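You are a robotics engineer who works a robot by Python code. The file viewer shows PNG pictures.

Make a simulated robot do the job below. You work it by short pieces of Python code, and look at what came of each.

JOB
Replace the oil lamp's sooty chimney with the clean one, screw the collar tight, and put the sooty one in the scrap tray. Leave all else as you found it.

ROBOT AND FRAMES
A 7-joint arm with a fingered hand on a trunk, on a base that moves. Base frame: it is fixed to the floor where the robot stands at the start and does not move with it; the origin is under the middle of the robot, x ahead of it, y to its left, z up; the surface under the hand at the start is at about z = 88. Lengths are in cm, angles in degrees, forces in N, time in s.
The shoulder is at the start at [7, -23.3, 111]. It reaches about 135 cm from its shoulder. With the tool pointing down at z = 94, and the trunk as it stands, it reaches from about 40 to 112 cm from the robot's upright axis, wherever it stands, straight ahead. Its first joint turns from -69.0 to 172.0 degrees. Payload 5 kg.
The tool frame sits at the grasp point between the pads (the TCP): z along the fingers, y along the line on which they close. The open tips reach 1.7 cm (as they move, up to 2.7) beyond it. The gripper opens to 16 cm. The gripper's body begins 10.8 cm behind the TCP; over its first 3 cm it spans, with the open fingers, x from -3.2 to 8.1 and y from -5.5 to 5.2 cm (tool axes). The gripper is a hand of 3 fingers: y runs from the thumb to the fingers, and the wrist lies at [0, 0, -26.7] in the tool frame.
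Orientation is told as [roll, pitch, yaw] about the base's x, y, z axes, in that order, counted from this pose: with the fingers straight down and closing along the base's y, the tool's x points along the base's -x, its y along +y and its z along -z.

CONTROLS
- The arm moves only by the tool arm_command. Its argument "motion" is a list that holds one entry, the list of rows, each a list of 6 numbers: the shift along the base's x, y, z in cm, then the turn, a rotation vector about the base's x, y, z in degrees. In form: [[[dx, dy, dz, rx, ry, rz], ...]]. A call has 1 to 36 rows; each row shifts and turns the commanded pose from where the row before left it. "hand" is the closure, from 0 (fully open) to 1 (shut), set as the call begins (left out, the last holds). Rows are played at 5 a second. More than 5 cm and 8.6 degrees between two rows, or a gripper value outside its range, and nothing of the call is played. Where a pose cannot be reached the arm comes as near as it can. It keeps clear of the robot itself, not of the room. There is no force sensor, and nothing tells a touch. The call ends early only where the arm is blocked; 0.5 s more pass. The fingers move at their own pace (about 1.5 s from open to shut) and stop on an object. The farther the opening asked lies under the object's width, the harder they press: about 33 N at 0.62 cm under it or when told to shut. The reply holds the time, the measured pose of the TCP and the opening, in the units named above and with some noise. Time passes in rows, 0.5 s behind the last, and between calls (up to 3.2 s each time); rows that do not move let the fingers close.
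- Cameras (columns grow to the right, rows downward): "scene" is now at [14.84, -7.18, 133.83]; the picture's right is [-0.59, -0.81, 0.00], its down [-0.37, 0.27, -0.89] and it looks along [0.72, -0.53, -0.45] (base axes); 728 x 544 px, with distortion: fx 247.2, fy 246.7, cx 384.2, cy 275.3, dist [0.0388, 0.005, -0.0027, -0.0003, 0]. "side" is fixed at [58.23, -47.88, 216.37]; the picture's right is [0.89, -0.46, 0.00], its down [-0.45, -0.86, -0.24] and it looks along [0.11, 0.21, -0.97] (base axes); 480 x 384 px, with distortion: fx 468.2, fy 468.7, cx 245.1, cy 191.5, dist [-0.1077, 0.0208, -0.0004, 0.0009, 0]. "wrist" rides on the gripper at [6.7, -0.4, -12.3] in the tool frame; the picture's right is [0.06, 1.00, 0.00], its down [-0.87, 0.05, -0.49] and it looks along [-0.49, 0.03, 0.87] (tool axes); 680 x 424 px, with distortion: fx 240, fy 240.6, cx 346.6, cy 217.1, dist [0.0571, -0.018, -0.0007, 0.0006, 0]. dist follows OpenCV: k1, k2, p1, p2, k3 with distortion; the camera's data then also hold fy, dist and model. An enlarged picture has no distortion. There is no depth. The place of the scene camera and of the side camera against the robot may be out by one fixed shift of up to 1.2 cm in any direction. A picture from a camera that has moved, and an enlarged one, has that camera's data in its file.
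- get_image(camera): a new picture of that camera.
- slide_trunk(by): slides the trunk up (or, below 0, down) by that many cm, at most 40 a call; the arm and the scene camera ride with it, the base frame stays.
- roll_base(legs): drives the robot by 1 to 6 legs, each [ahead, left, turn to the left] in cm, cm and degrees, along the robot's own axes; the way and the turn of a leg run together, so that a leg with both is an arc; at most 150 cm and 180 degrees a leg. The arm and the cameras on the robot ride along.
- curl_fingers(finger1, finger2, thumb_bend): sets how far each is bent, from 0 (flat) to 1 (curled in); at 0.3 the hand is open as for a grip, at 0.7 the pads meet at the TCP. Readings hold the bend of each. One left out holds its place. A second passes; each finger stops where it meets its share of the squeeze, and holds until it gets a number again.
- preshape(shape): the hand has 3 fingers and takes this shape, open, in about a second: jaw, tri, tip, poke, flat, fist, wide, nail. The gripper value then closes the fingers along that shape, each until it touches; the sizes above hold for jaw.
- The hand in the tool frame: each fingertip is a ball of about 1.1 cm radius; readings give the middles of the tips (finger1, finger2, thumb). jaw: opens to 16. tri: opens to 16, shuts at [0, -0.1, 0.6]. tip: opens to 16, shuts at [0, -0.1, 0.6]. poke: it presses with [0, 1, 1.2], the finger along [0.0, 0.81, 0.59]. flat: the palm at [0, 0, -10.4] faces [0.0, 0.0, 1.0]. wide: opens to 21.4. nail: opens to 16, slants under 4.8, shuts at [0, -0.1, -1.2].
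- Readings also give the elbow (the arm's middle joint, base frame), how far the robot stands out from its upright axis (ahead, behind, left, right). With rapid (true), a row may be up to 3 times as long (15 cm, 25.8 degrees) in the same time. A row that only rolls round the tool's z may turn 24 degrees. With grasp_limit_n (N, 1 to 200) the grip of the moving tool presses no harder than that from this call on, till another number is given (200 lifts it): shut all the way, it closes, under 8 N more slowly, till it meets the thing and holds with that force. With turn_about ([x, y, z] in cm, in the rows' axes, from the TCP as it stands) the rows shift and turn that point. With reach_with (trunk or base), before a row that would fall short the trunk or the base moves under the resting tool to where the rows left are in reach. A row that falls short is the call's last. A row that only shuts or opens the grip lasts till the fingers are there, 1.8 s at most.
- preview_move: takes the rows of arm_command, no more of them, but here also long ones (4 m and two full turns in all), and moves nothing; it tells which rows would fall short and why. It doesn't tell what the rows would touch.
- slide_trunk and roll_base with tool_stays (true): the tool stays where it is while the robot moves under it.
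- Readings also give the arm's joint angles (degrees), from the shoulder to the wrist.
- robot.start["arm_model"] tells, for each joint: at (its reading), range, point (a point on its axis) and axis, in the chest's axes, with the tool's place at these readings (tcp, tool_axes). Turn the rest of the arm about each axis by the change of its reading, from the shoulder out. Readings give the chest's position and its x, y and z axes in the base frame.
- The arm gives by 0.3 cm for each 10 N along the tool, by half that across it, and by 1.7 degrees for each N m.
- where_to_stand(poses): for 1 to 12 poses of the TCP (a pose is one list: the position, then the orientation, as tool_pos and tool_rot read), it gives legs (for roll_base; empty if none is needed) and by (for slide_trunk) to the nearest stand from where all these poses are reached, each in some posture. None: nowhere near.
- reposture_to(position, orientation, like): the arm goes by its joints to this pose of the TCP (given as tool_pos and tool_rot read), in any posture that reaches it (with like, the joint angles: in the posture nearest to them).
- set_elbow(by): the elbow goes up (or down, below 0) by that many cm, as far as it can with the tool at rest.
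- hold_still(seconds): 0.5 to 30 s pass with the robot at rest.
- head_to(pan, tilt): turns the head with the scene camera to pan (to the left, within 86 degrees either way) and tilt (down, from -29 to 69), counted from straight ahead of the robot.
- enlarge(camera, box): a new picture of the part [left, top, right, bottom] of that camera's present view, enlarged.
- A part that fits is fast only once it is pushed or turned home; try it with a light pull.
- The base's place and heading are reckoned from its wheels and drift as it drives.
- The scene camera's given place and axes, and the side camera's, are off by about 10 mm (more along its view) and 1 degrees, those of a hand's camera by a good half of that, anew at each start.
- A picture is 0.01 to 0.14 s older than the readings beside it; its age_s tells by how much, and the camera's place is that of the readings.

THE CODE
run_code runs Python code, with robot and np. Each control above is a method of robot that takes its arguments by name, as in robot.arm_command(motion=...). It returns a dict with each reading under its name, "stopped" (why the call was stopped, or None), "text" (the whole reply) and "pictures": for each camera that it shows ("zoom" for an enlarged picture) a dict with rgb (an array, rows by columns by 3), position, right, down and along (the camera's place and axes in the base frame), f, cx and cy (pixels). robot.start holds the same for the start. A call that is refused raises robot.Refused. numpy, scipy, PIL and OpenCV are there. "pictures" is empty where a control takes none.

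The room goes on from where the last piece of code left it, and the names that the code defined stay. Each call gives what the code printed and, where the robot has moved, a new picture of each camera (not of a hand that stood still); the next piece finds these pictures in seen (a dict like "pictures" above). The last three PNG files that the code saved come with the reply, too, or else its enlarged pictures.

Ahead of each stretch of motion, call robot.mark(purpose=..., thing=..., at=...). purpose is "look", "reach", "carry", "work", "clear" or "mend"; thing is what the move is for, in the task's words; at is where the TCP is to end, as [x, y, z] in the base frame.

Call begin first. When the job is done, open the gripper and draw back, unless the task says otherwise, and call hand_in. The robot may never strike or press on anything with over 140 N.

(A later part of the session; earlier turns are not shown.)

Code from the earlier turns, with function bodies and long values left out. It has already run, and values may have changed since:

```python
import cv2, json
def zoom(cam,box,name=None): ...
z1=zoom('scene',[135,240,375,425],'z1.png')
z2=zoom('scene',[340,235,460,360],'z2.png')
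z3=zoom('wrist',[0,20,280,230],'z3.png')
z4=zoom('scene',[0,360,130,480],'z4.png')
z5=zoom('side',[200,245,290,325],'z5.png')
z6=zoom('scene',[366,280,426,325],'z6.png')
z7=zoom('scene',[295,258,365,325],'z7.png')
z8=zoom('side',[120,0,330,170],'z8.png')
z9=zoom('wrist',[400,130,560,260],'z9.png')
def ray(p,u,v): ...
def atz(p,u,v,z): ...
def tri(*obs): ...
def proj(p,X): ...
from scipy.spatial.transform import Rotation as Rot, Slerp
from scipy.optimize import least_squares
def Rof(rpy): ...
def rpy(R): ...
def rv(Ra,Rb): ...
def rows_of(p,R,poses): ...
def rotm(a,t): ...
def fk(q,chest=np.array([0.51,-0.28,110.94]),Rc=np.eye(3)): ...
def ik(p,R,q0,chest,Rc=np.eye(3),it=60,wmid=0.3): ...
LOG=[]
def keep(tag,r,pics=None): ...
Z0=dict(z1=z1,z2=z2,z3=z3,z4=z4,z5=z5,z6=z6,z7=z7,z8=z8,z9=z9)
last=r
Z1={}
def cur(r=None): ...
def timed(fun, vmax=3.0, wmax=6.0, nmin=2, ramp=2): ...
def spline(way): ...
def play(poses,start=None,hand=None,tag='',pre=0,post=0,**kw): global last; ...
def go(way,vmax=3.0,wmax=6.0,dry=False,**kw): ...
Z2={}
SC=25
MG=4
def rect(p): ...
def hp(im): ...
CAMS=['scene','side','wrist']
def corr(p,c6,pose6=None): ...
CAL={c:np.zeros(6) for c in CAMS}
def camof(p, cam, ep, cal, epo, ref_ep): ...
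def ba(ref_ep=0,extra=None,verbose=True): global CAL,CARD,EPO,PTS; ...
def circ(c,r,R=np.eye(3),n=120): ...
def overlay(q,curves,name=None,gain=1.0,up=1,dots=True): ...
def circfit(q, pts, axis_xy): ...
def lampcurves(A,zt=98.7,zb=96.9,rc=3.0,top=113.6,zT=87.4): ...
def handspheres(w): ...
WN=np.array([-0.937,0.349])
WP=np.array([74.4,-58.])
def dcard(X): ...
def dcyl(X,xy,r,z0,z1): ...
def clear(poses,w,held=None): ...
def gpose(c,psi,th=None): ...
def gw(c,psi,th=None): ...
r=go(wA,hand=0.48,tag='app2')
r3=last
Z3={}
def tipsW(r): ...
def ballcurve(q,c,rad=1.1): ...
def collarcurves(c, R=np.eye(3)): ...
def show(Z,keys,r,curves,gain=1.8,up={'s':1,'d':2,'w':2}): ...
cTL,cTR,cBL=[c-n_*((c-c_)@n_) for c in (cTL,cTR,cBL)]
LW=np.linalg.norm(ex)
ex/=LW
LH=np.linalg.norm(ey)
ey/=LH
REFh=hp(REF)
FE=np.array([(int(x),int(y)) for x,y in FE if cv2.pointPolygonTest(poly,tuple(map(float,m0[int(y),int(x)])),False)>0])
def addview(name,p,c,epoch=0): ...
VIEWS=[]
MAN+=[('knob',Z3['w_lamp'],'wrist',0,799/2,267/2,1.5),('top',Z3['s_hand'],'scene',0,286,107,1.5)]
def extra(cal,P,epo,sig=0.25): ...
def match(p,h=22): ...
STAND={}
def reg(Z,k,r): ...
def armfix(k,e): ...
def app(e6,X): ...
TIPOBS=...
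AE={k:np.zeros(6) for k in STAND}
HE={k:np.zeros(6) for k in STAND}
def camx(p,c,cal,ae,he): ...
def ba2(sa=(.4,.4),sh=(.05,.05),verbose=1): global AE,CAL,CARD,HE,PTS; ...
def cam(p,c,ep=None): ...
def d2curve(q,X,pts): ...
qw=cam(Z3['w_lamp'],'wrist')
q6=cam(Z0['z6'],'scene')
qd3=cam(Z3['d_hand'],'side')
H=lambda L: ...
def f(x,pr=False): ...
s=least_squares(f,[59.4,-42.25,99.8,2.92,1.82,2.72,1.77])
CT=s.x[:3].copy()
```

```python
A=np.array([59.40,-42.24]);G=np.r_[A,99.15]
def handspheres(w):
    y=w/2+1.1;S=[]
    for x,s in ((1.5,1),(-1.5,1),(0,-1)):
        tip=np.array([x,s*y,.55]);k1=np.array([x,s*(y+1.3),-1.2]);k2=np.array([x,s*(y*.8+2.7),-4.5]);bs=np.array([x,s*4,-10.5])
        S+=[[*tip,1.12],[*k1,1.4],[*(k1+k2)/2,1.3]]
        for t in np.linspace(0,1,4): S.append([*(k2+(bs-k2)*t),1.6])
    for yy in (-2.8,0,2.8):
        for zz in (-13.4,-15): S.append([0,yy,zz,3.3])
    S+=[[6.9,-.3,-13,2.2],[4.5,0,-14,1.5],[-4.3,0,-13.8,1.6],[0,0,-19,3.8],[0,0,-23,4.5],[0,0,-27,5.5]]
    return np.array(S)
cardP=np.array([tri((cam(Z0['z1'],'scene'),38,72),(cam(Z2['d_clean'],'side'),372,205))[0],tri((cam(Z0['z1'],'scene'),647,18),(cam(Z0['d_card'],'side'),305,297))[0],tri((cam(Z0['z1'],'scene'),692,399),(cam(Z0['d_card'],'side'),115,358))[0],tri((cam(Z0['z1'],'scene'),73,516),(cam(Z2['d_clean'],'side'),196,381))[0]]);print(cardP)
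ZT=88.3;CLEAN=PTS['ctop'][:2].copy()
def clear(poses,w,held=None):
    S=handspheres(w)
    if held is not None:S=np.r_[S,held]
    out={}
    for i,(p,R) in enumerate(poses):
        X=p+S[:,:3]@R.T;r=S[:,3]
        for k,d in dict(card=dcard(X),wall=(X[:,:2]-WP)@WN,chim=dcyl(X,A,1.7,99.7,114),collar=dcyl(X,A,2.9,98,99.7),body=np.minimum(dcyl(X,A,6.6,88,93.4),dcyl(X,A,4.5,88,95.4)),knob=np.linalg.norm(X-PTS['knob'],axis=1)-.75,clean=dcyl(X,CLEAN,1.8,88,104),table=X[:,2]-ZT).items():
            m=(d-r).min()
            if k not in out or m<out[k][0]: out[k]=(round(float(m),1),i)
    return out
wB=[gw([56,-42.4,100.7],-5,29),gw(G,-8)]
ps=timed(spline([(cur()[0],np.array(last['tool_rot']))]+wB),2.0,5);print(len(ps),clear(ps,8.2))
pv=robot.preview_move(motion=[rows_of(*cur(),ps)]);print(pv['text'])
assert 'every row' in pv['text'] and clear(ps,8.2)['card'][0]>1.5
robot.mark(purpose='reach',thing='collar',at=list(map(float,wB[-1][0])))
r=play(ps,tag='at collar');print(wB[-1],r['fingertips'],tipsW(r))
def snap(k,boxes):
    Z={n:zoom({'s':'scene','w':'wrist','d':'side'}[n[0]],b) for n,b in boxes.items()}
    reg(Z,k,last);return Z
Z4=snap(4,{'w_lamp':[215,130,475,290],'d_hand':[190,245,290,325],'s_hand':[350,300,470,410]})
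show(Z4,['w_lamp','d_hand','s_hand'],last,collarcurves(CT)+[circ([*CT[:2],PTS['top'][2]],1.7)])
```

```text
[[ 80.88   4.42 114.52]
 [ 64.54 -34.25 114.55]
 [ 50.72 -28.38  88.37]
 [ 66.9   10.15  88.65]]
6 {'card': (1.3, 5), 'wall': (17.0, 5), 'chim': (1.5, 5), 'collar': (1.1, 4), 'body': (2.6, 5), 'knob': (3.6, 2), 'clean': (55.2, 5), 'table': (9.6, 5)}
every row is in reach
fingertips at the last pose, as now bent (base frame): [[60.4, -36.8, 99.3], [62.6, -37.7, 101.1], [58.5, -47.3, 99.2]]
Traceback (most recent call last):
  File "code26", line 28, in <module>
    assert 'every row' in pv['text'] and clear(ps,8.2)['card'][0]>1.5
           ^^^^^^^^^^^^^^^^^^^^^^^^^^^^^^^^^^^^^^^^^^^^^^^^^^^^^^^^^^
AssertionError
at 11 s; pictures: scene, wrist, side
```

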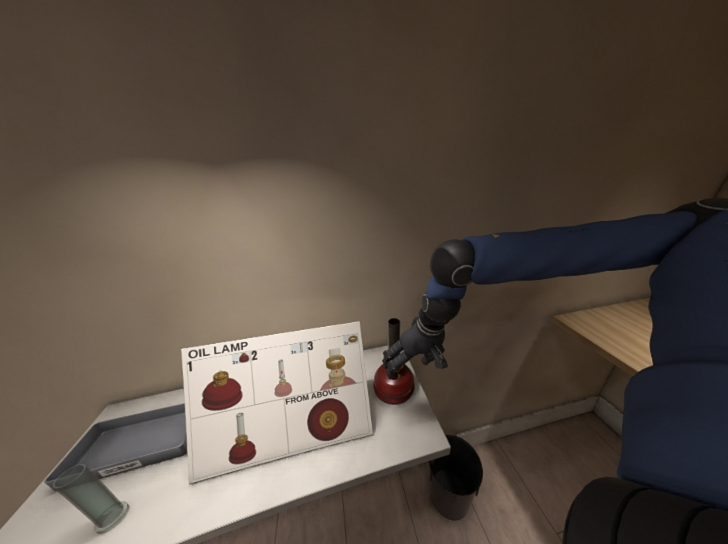

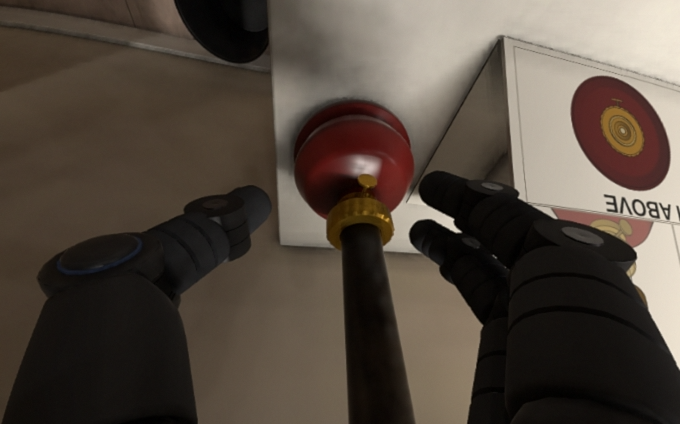

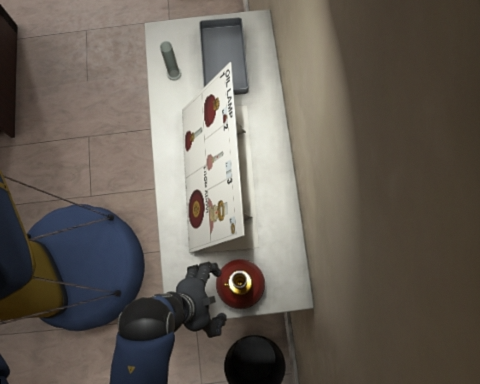

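```python
wB=[gw([56,-42.45,100.7],-1,29),gw(G+[0,-.08,0],0)]
ps=timed(spline([(cur()[0],np.array(last['tool_rot']))]+wB),2.0,5);print(len(ps),clear(ps,7.4))
assert clear(ps,7.4)['card'][0]>1.5
robot.mark(purpose='reach',thing='collar',at=list(map(float,wB[-1][0])))
r=play(ps,hand=0.535,tag='at collar');print(wB[-1],r['fingertips'],tipsW(r))
def snap(k,boxes):
    Z={n:zoom({'s':'scene','w':'wrist','d':'side'}[n[0]],b) for n,b in boxes.items()}
    reg(Z,k,last);return Z
Z4=snap(4,{'w_lamp':[215,130,475,290],'d_hand':[190,245,290,325],'s_hand':[350,300,470,410]})
show(Z4,['w_lamp','d_hand','s_hand'],last,collarcurves(CT)+[circ([*CT[:2],PTS['top'][2]],1.7)])
```

```text
6 {'card': (2.1, 5), 'wall': (16.8, 5), 'chim': (1.3, 2), 'collar': (0.7, 4), 'body': (2.5, 5), 'knob': (3.2, 3), 'clean': (56.1, 5), 'table': (9.6, 5)}
at collar t 13.5 pos [59.6, -42.15, 100.21] rot [7.7, -36.5, -13.1] w 7.38 bend [0.51, 0.51, 0.52] q [119.3, 82.9, -125.6, 142.7, -61.3, -34.2, 61.6] stopped None
(array([ 59.66, -42.46, 100.02]), array([  8.04, -36.24, -13.43])) [[1.53, 4.87, 0.63], [-1.5, 4.81, 0.64], [0.05, -4.92, 0.45]] [[ 59.5  -37.08  99.32]
 [ 61.87 -37.7  101.11]
 [ 59.11 -46.98  99.29]]
at 14 s; pictures: scene, wrist, side, a.png, b.png, c.png
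```

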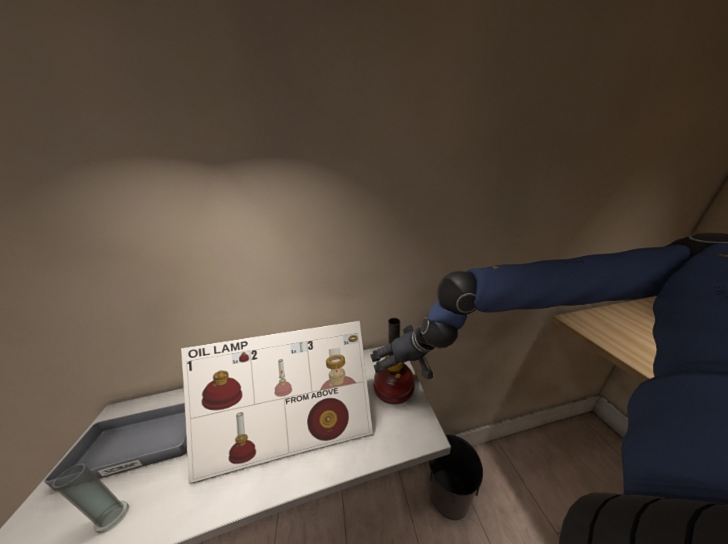

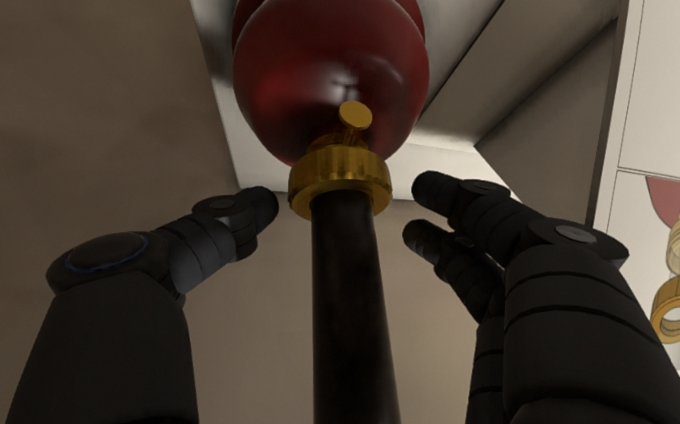

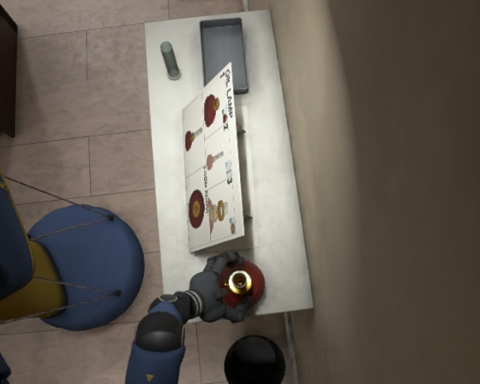

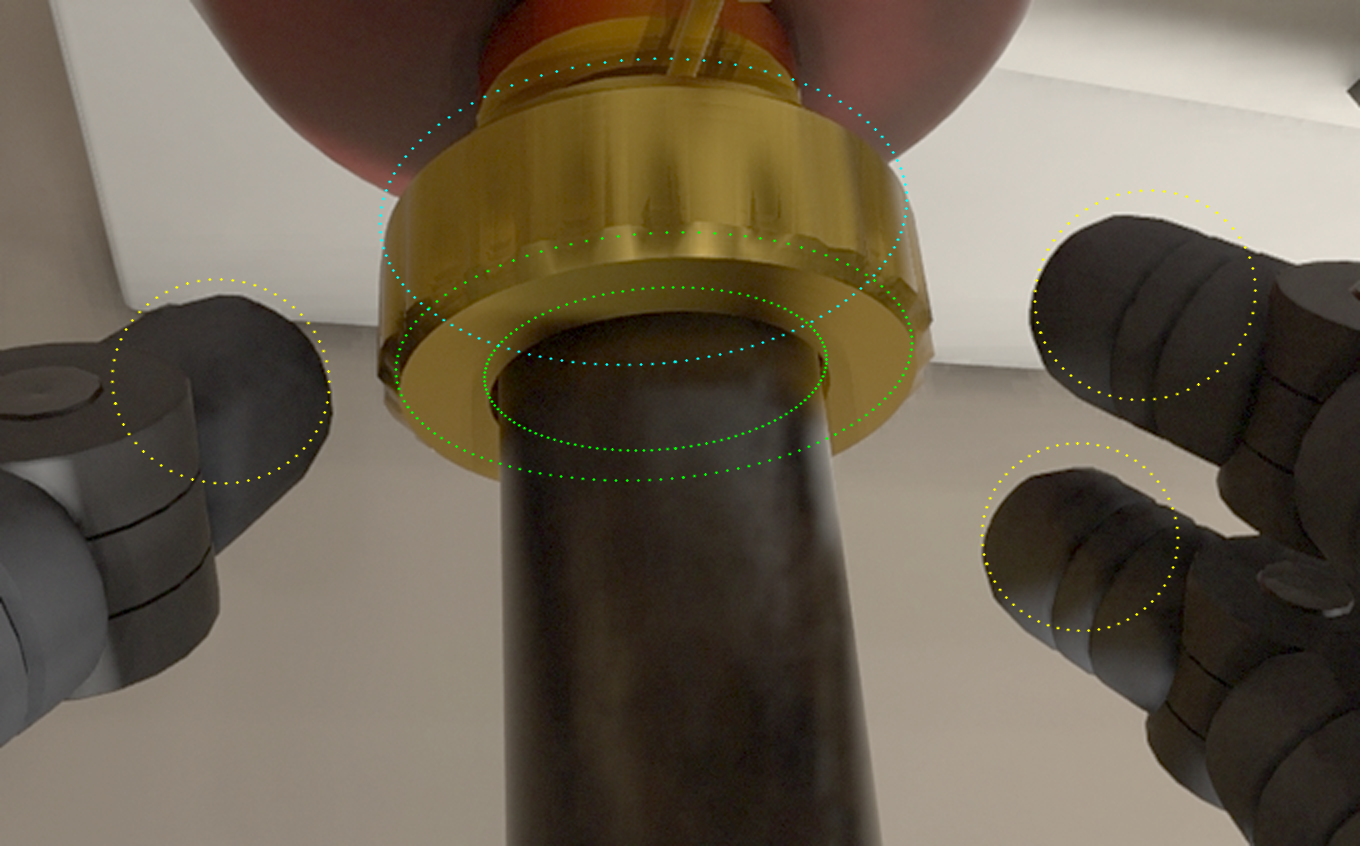

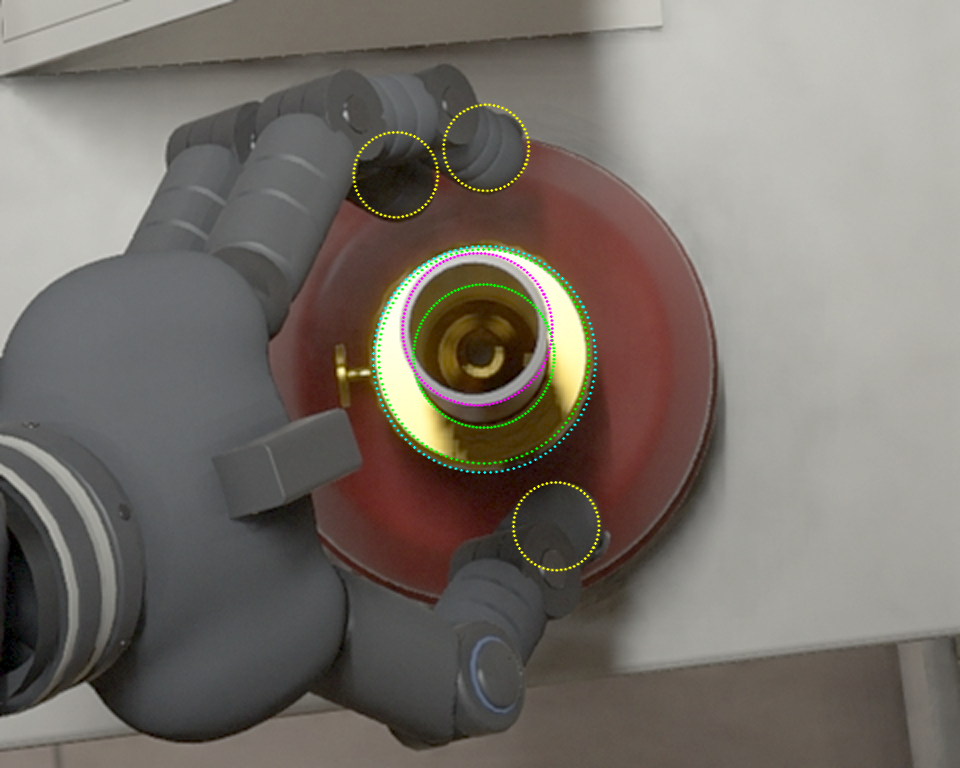

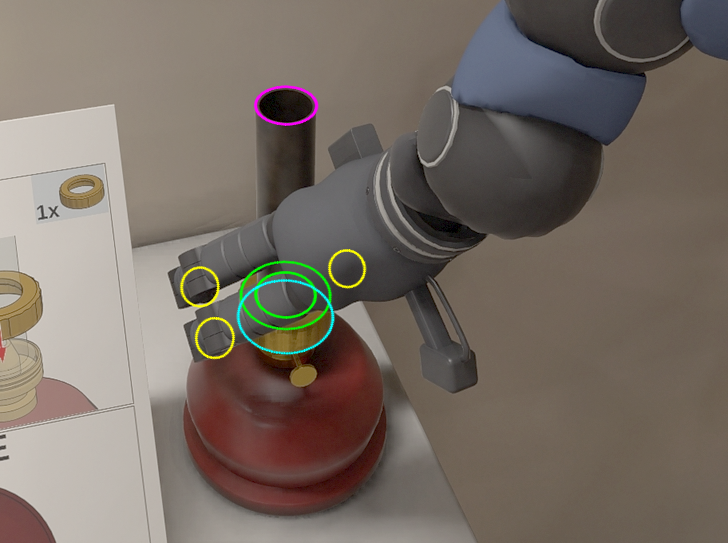

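```python
q=corr(Z3['w_lamp'],CAL['wrist']);p3,R3=cur(r3)
TC=dict(position=R3.T@(q['position']-p3),right=R3.T@q['right'],down=R3.T@q['down'],along=R3.T@q['along']);print(TC)
def wcam(p,pose):
    P,R=pose;q=dict(p);q['position']=P+R@TC['position']
    for k in('right','down','along'): q[k]=R@TC[k]
    return q
def toolfromcam(p):
    # tool pose that the picture's own camera data imply
    q=corr(p,CAL['wrist']);M=np.stack([q['right'],q['down'],q['along']],1);R=M@np.stack([TC['right'],TC['down'],TC['along']],1).T
    return q['position']-R@TC['position'],R
r4=last
a,b=toolfromcam(Z4['w_lamp']);print('tool by camera',a,rpy(b),'reading',last['tool_pos'],last['tool_rot'])
qw=wcam(Z4['w_lamp'],cur(r4))
def f(x,pr=False):
    c=x[:3];R=[d2curve(qw,circ(c,1.78),H([(493,405),(530,350),(600,321),(680,311),(770,325),(822,365)])),
       d2curve(qw,circ(c,2.67),H([(399,400),(450,320),(560,272),(670,257),(800,275),(890,325)])),
       d2curve(qw,circ(c-[0,0,1.72],2.88),H([(385,228),(450,145),(560,96),(660,85),(780,103),(880,160)]))]
    if pr:
        for r_ in R: print(r_)
    return np.concatenate(R)
s=least_squares(f,CT);print(s.x,CT);f(s.x,True)
overlay(qw,collarcurves(s.x)+[np.concatenate([ballcurve(qw,t) for t in tipsW(r4)])],'a.png',1.8,2);
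print(robot.preview_move(motion=[[[0]*6]])['text'])
```

```text
{'position': array([  6.32,  -0.2 , -12.1 ]), 'right': array([ 0.06,  1.  , -0.  ]), 'down': array([-0.88,  0.05, -0.48]), 'along': array([-0.48,  0.03,  0.88])}
tool by camera [ 59.7  -42.21 100.26] [  7.76 -36.67 -13.13] reading [59.6, -42.15, 100.21] [7.7, -36.5, -13.1]
[ 59.32 -42.25  99.89] [ 59.42 -42.31  99.69]
[-0.05 -0.04 -0.01  0.01  0.01  0.  ]
[ 0.02 -0.01  0.01  0.02 -0.03 -0.04]
[ 0.    0.    0.03  0.02 -0.01 -0.  ]
every row is in reach
fingertips at the last pose, as now bent (base frame): [[59.6, -37.2, 99.3], [61.9, -37.8, 101.0], [59.3, -47.0, 99.2]]
at 14 s; pictures: scene, wrist, side, a.png
```

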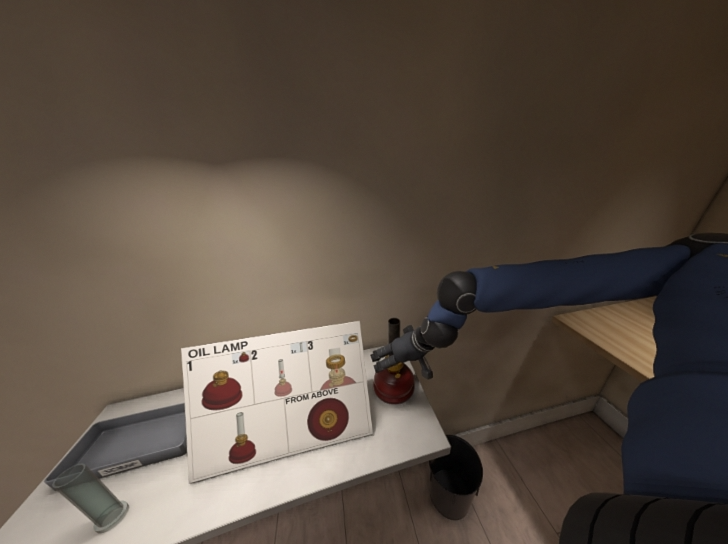

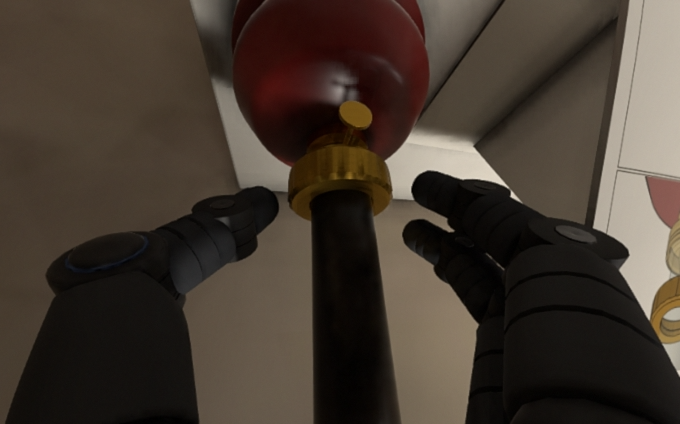

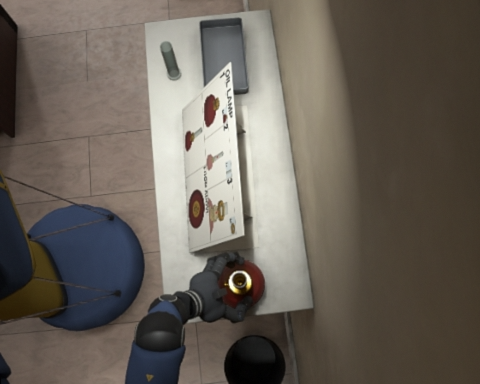

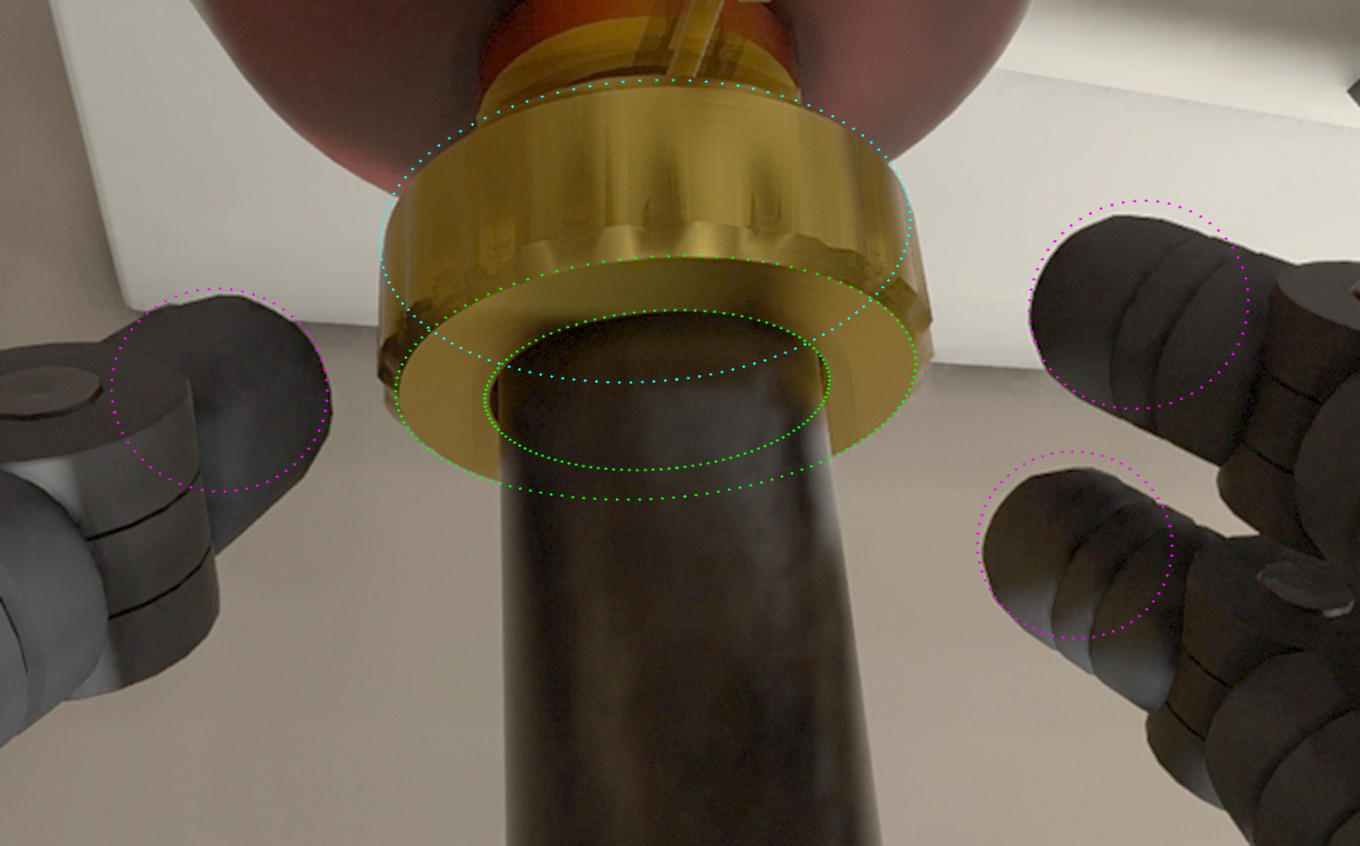

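```python
robot.mark(purpose='reach',thing='collar',at=[59.65,-42.4,100.2])
last=robot.arm_command(motion=[[[0.04,-0.24,0,0,0,0]]+[[0]*6]*3],hand=0.69);keep('grip1',last);print(last['text']);print(tipsW(last))
BX={'w_lamp':[215,90,475,252],'d_hand':[190,245,290,325],'s_hand':[350,300,470,410]}
Z5=snap(5,BX)
def show(Z,keys,r,curves,gain=1.8,up={'s':1,'d':2,'w':2}):
    for k,n in zip(keys,'abc'):
        q=wcam(Z[k],cur(r)) if k[0]=='w' else cam(Z[k],{'s':'scene','d':'side'}[k[0]])
        overlay(q,curves+[np.concatenate([ballcurve(q,t) for t in tipsW(r)])],n+'.png',gain,up[k[0]])
show(Z5,['w_lamp','d_hand'],last,collarcurves(np.array([59.36,-42.28,99.8])))
```

```text
time: 14.8
tool_pos: [59.57, -42.48, 99.97]
tool_rot: [7.9, -36.5, -13.4]
grip_width: 4.8
shape: jaw
bend: [0.56, 0.63, 0.58]
fingertips: [[1.49, 3.78, 0.59], [-1.53, 2.63, 0.45], [-0.02, -3.65, 0.36]]
joint angles: [119.3, 83.3, -125.6, 142.5, -61.1, -34.1, 61.1]
elbow: [16.14, -78.76, 135.66]
joints allow a turn about the tool's z of: [110.0, -230.0]
trunk travel left (down, up): [-72.0, 22.0]
robot x, y, heading: [0.12, 0.37, 0.0]
stands out: [63.2, 28.0, 28.0, 88.2]
chest position: [0.33, -0.86, 132.65]
chest axes: [[1.0, -0.0002, -0.0022], [0.0002, 1.0, 0.0062], [0.0022, -0.0062, 1.0]]
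head pan, tilt: [-36.2, 26.8]
[[ 59.33 -38.49  99.03]
 [ 61.43 -40.18 100.81]
 [ 59.26 -46.07  99.29]]
at 15 s; pictures: scene, wrist, side, a.png, b.png
```

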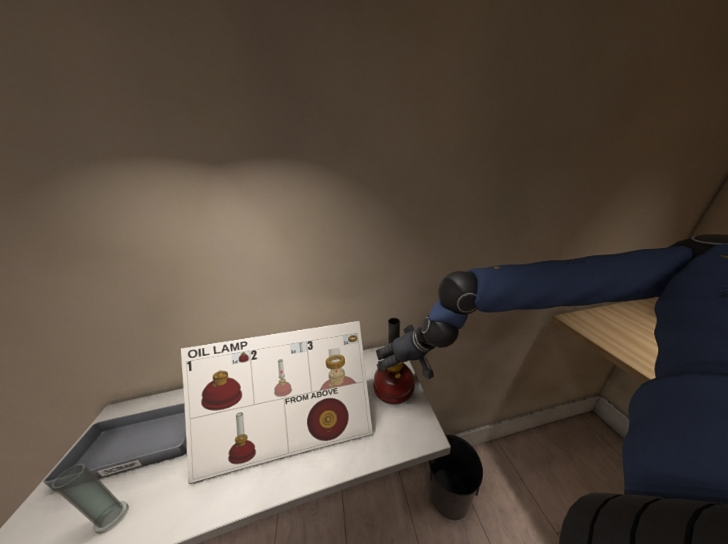

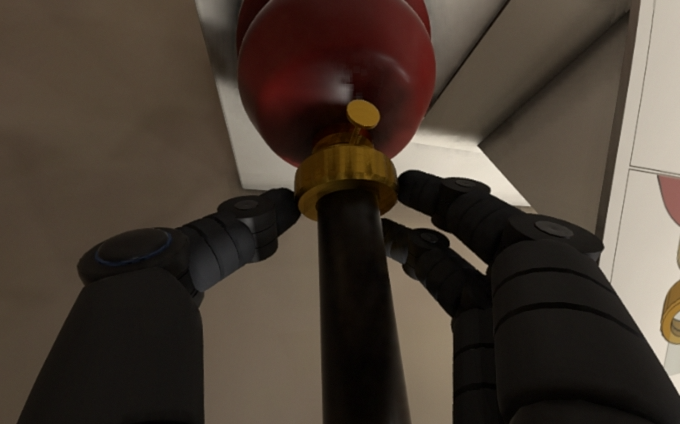

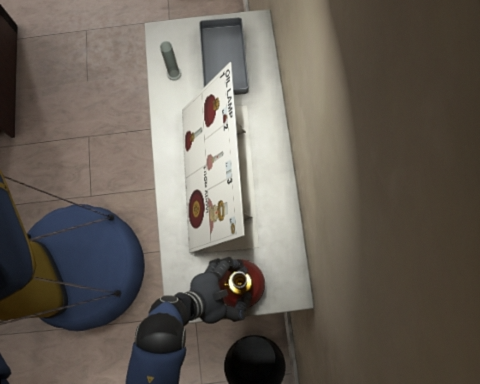

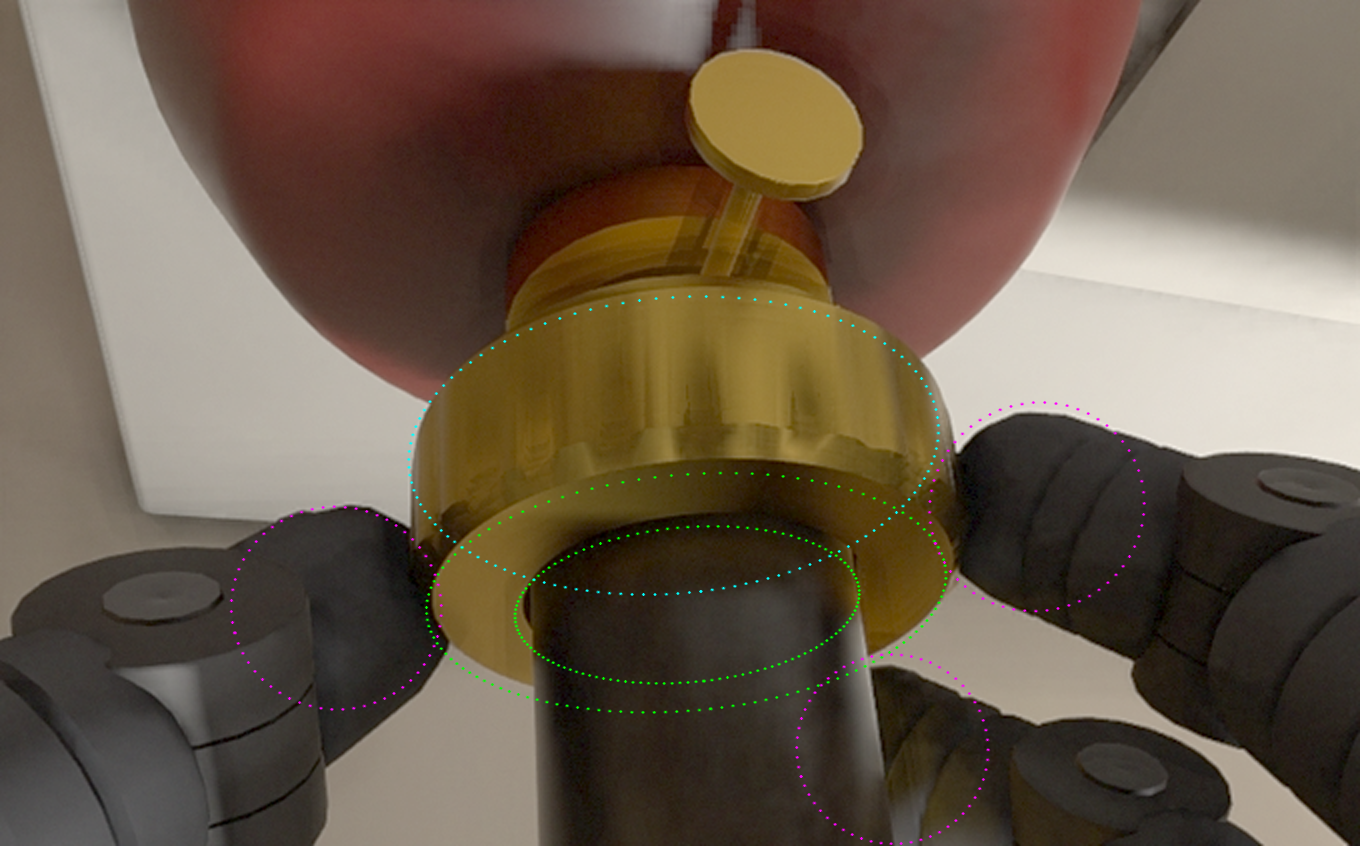

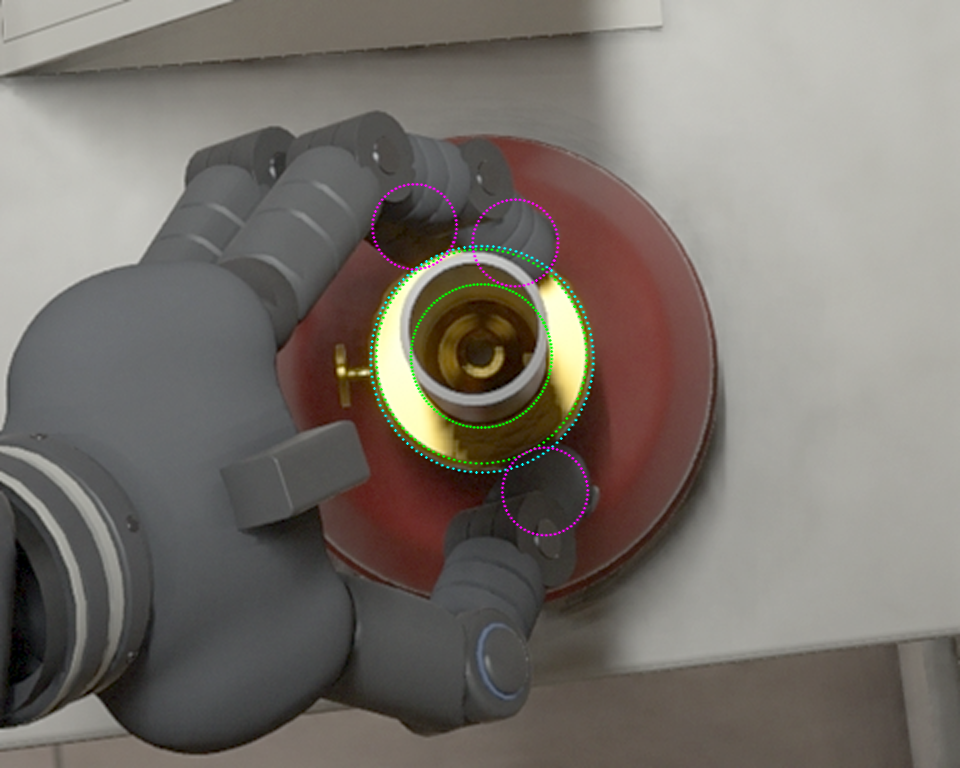

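```python
Gn=np.r_[A,99.15];PSI=0.
def turn(psi1,dz=0,wmax=7.0,pre=0,post=0,hand=None,tag='turn',dxy=(0,0),check=True,**kw):
    global PSI,Gn
    psi0=PSI;G0=Gn.copy();d=np.r_[dxy,dz]
    ps=timed(lambda s:gpose(G0+d*s,psi0+(psi1-psi0)*s),3,wmax)
    if check:
        pv=robot.preview_move(motion=[rows_of(*gpose(G0,psi0),ps)])
        assert 'every row' in pv['text'],pv['text']
    r=play(ps,start=gpose(G0,psi0),hand=hand,tag=tag,pre=pre,post=post,**kw)
    PSI=psi1;Gn=G0+d
    T=tipsW(r);print('  tips',r['fingertips'],'pinch',(T[0]+T[2])/2,'sep',np.linalg.norm(T[0]-T[2]).round(2))
    return r
robot.mark(purpose='work',thing='collar',at=list(map(float,gpose(Gn,30)[0])))
turn(30,dz=0.02,wmax=4.5)
Z6=snap(6,BX)
show(Z6,['w_lamp','d_hand','s_hand'],last,collarcurves(np.array([59.36,-42.28,99.75]))+[PTS['knob'][None]+np.random.randn(30,3)*.02])
```

```text
turn t 17.1 pos [59.7, -42.36, 100.15] rot [7.9, -36.5, 16.5] w 4.8 bend [0.56, 0.62, 0.58] q [117.9, 93.4, -121.9, 135.3, -51.5, -10.9, 18.0] stopped None
  tips [[1.46, 3.87, 0.62], [-1.56, 2.82, 0.51], [-0.01, -3.64, 0.5]] pinch [ 59.39 -42.25  99.29] sep 7.65
at 17 s; pictures: scene, wrist, side, a.png, b.png, c.png
```

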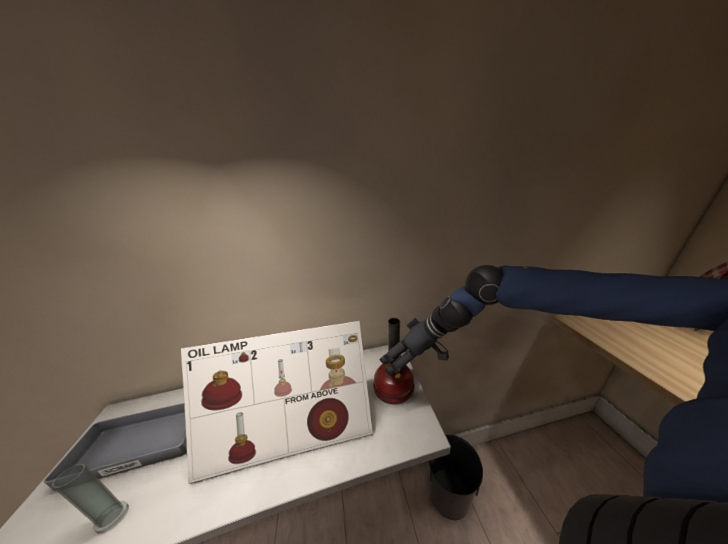

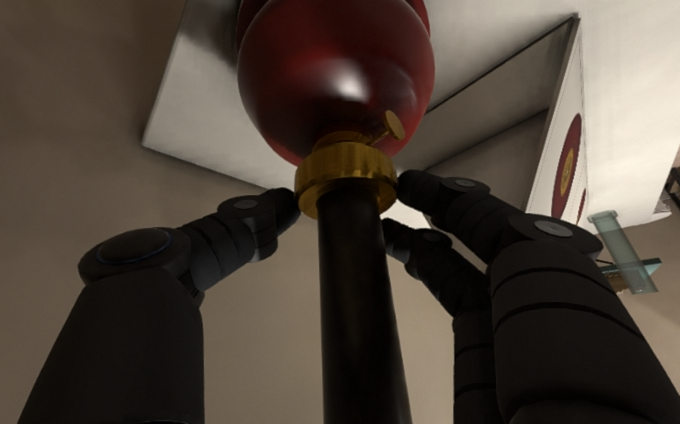

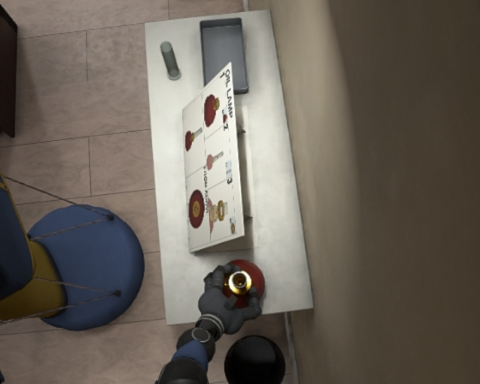

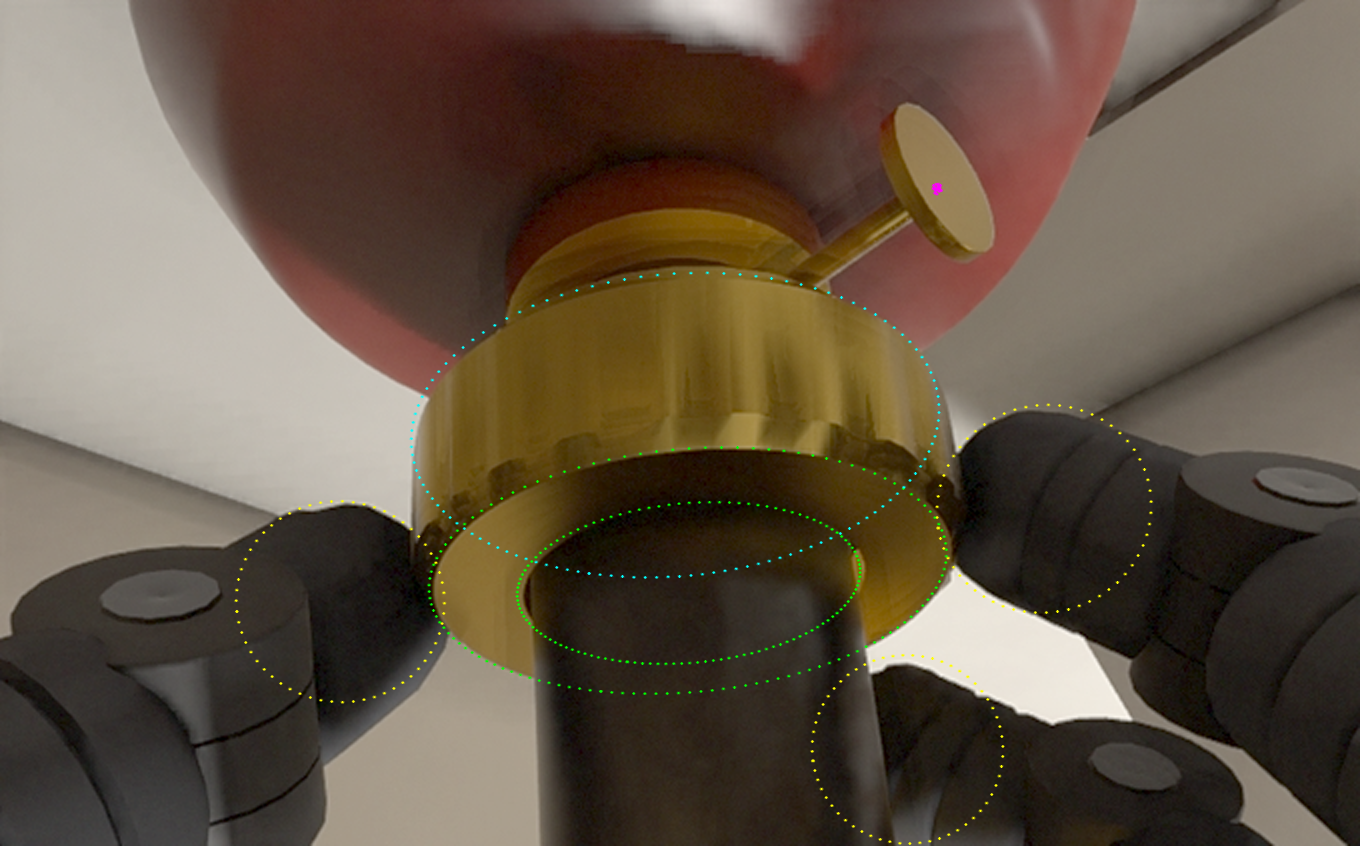

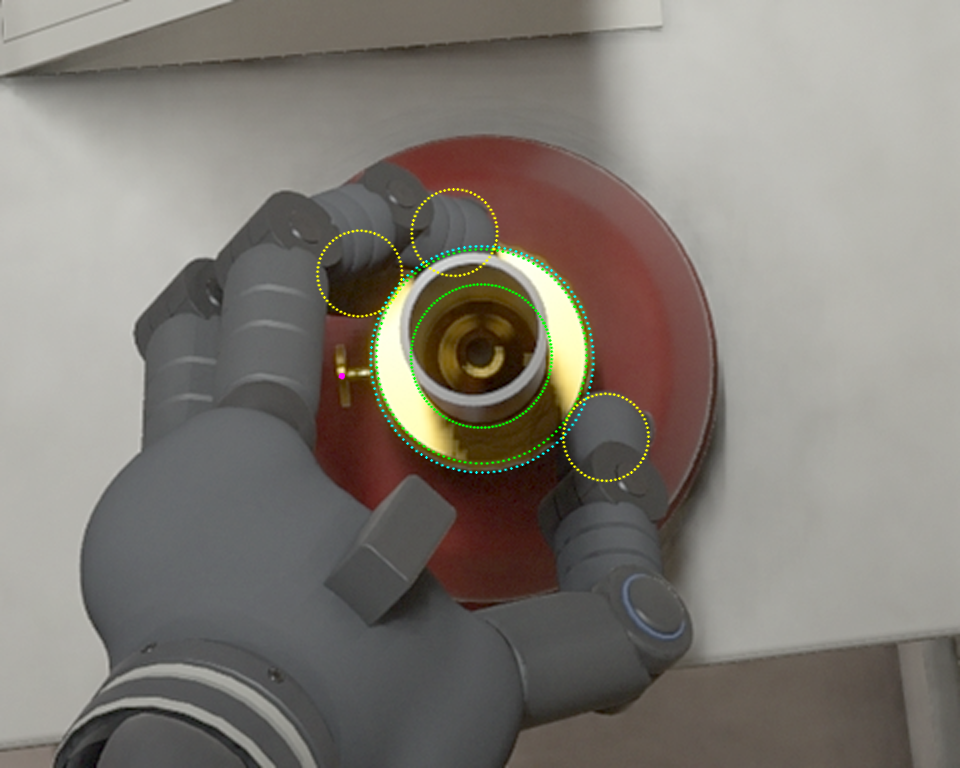

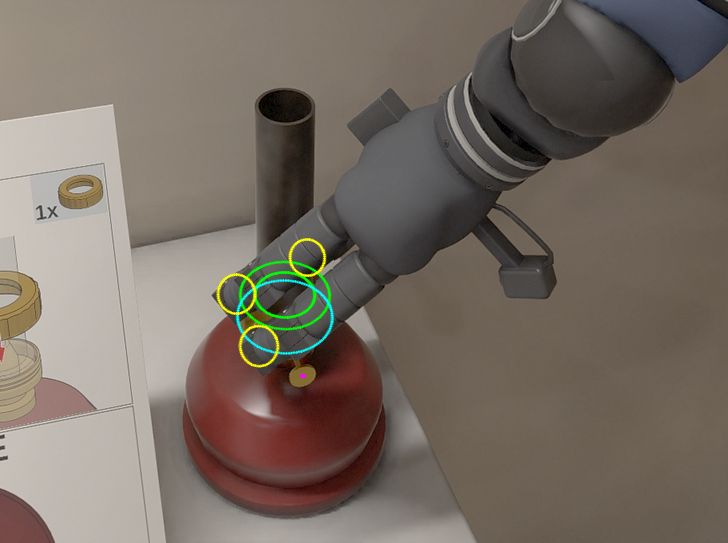

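```python
robot.mark(purpose='work',thing='collar',at=list(map(float,gpose(Gn,107.5)[0])))
turn(107.5,dz=-0.05,wmax=6.5)
Z7=snap(7,BX)
show(Z7,['w_lamp','d_hand','s_hand'],last,collarcurves(np.array([59.36,-42.28,99.75]))+[PTS['knob'][None]+np.random.randn(30,3)*.02])
```

```text
turn t 20.4 pos [59.61, -42.04, 100.18] rot [8.0, -36.6, 93.5] w 4.82 bend [0.56, 0.62, 0.58] q [114.9, 74.1, -123.2, 108.5, -66.9, 38.6, -58.9] stopped None
  tips [[1.46, 3.87, 0.62], [-1.56, 2.82, 0.51], [-0.01, -3.64, 0.5]] pinch [ 59.43 -42.31  99.32] sep 7.65
at 20 s; pictures: scene, wrist, side, a.png, b.png, c.png
```

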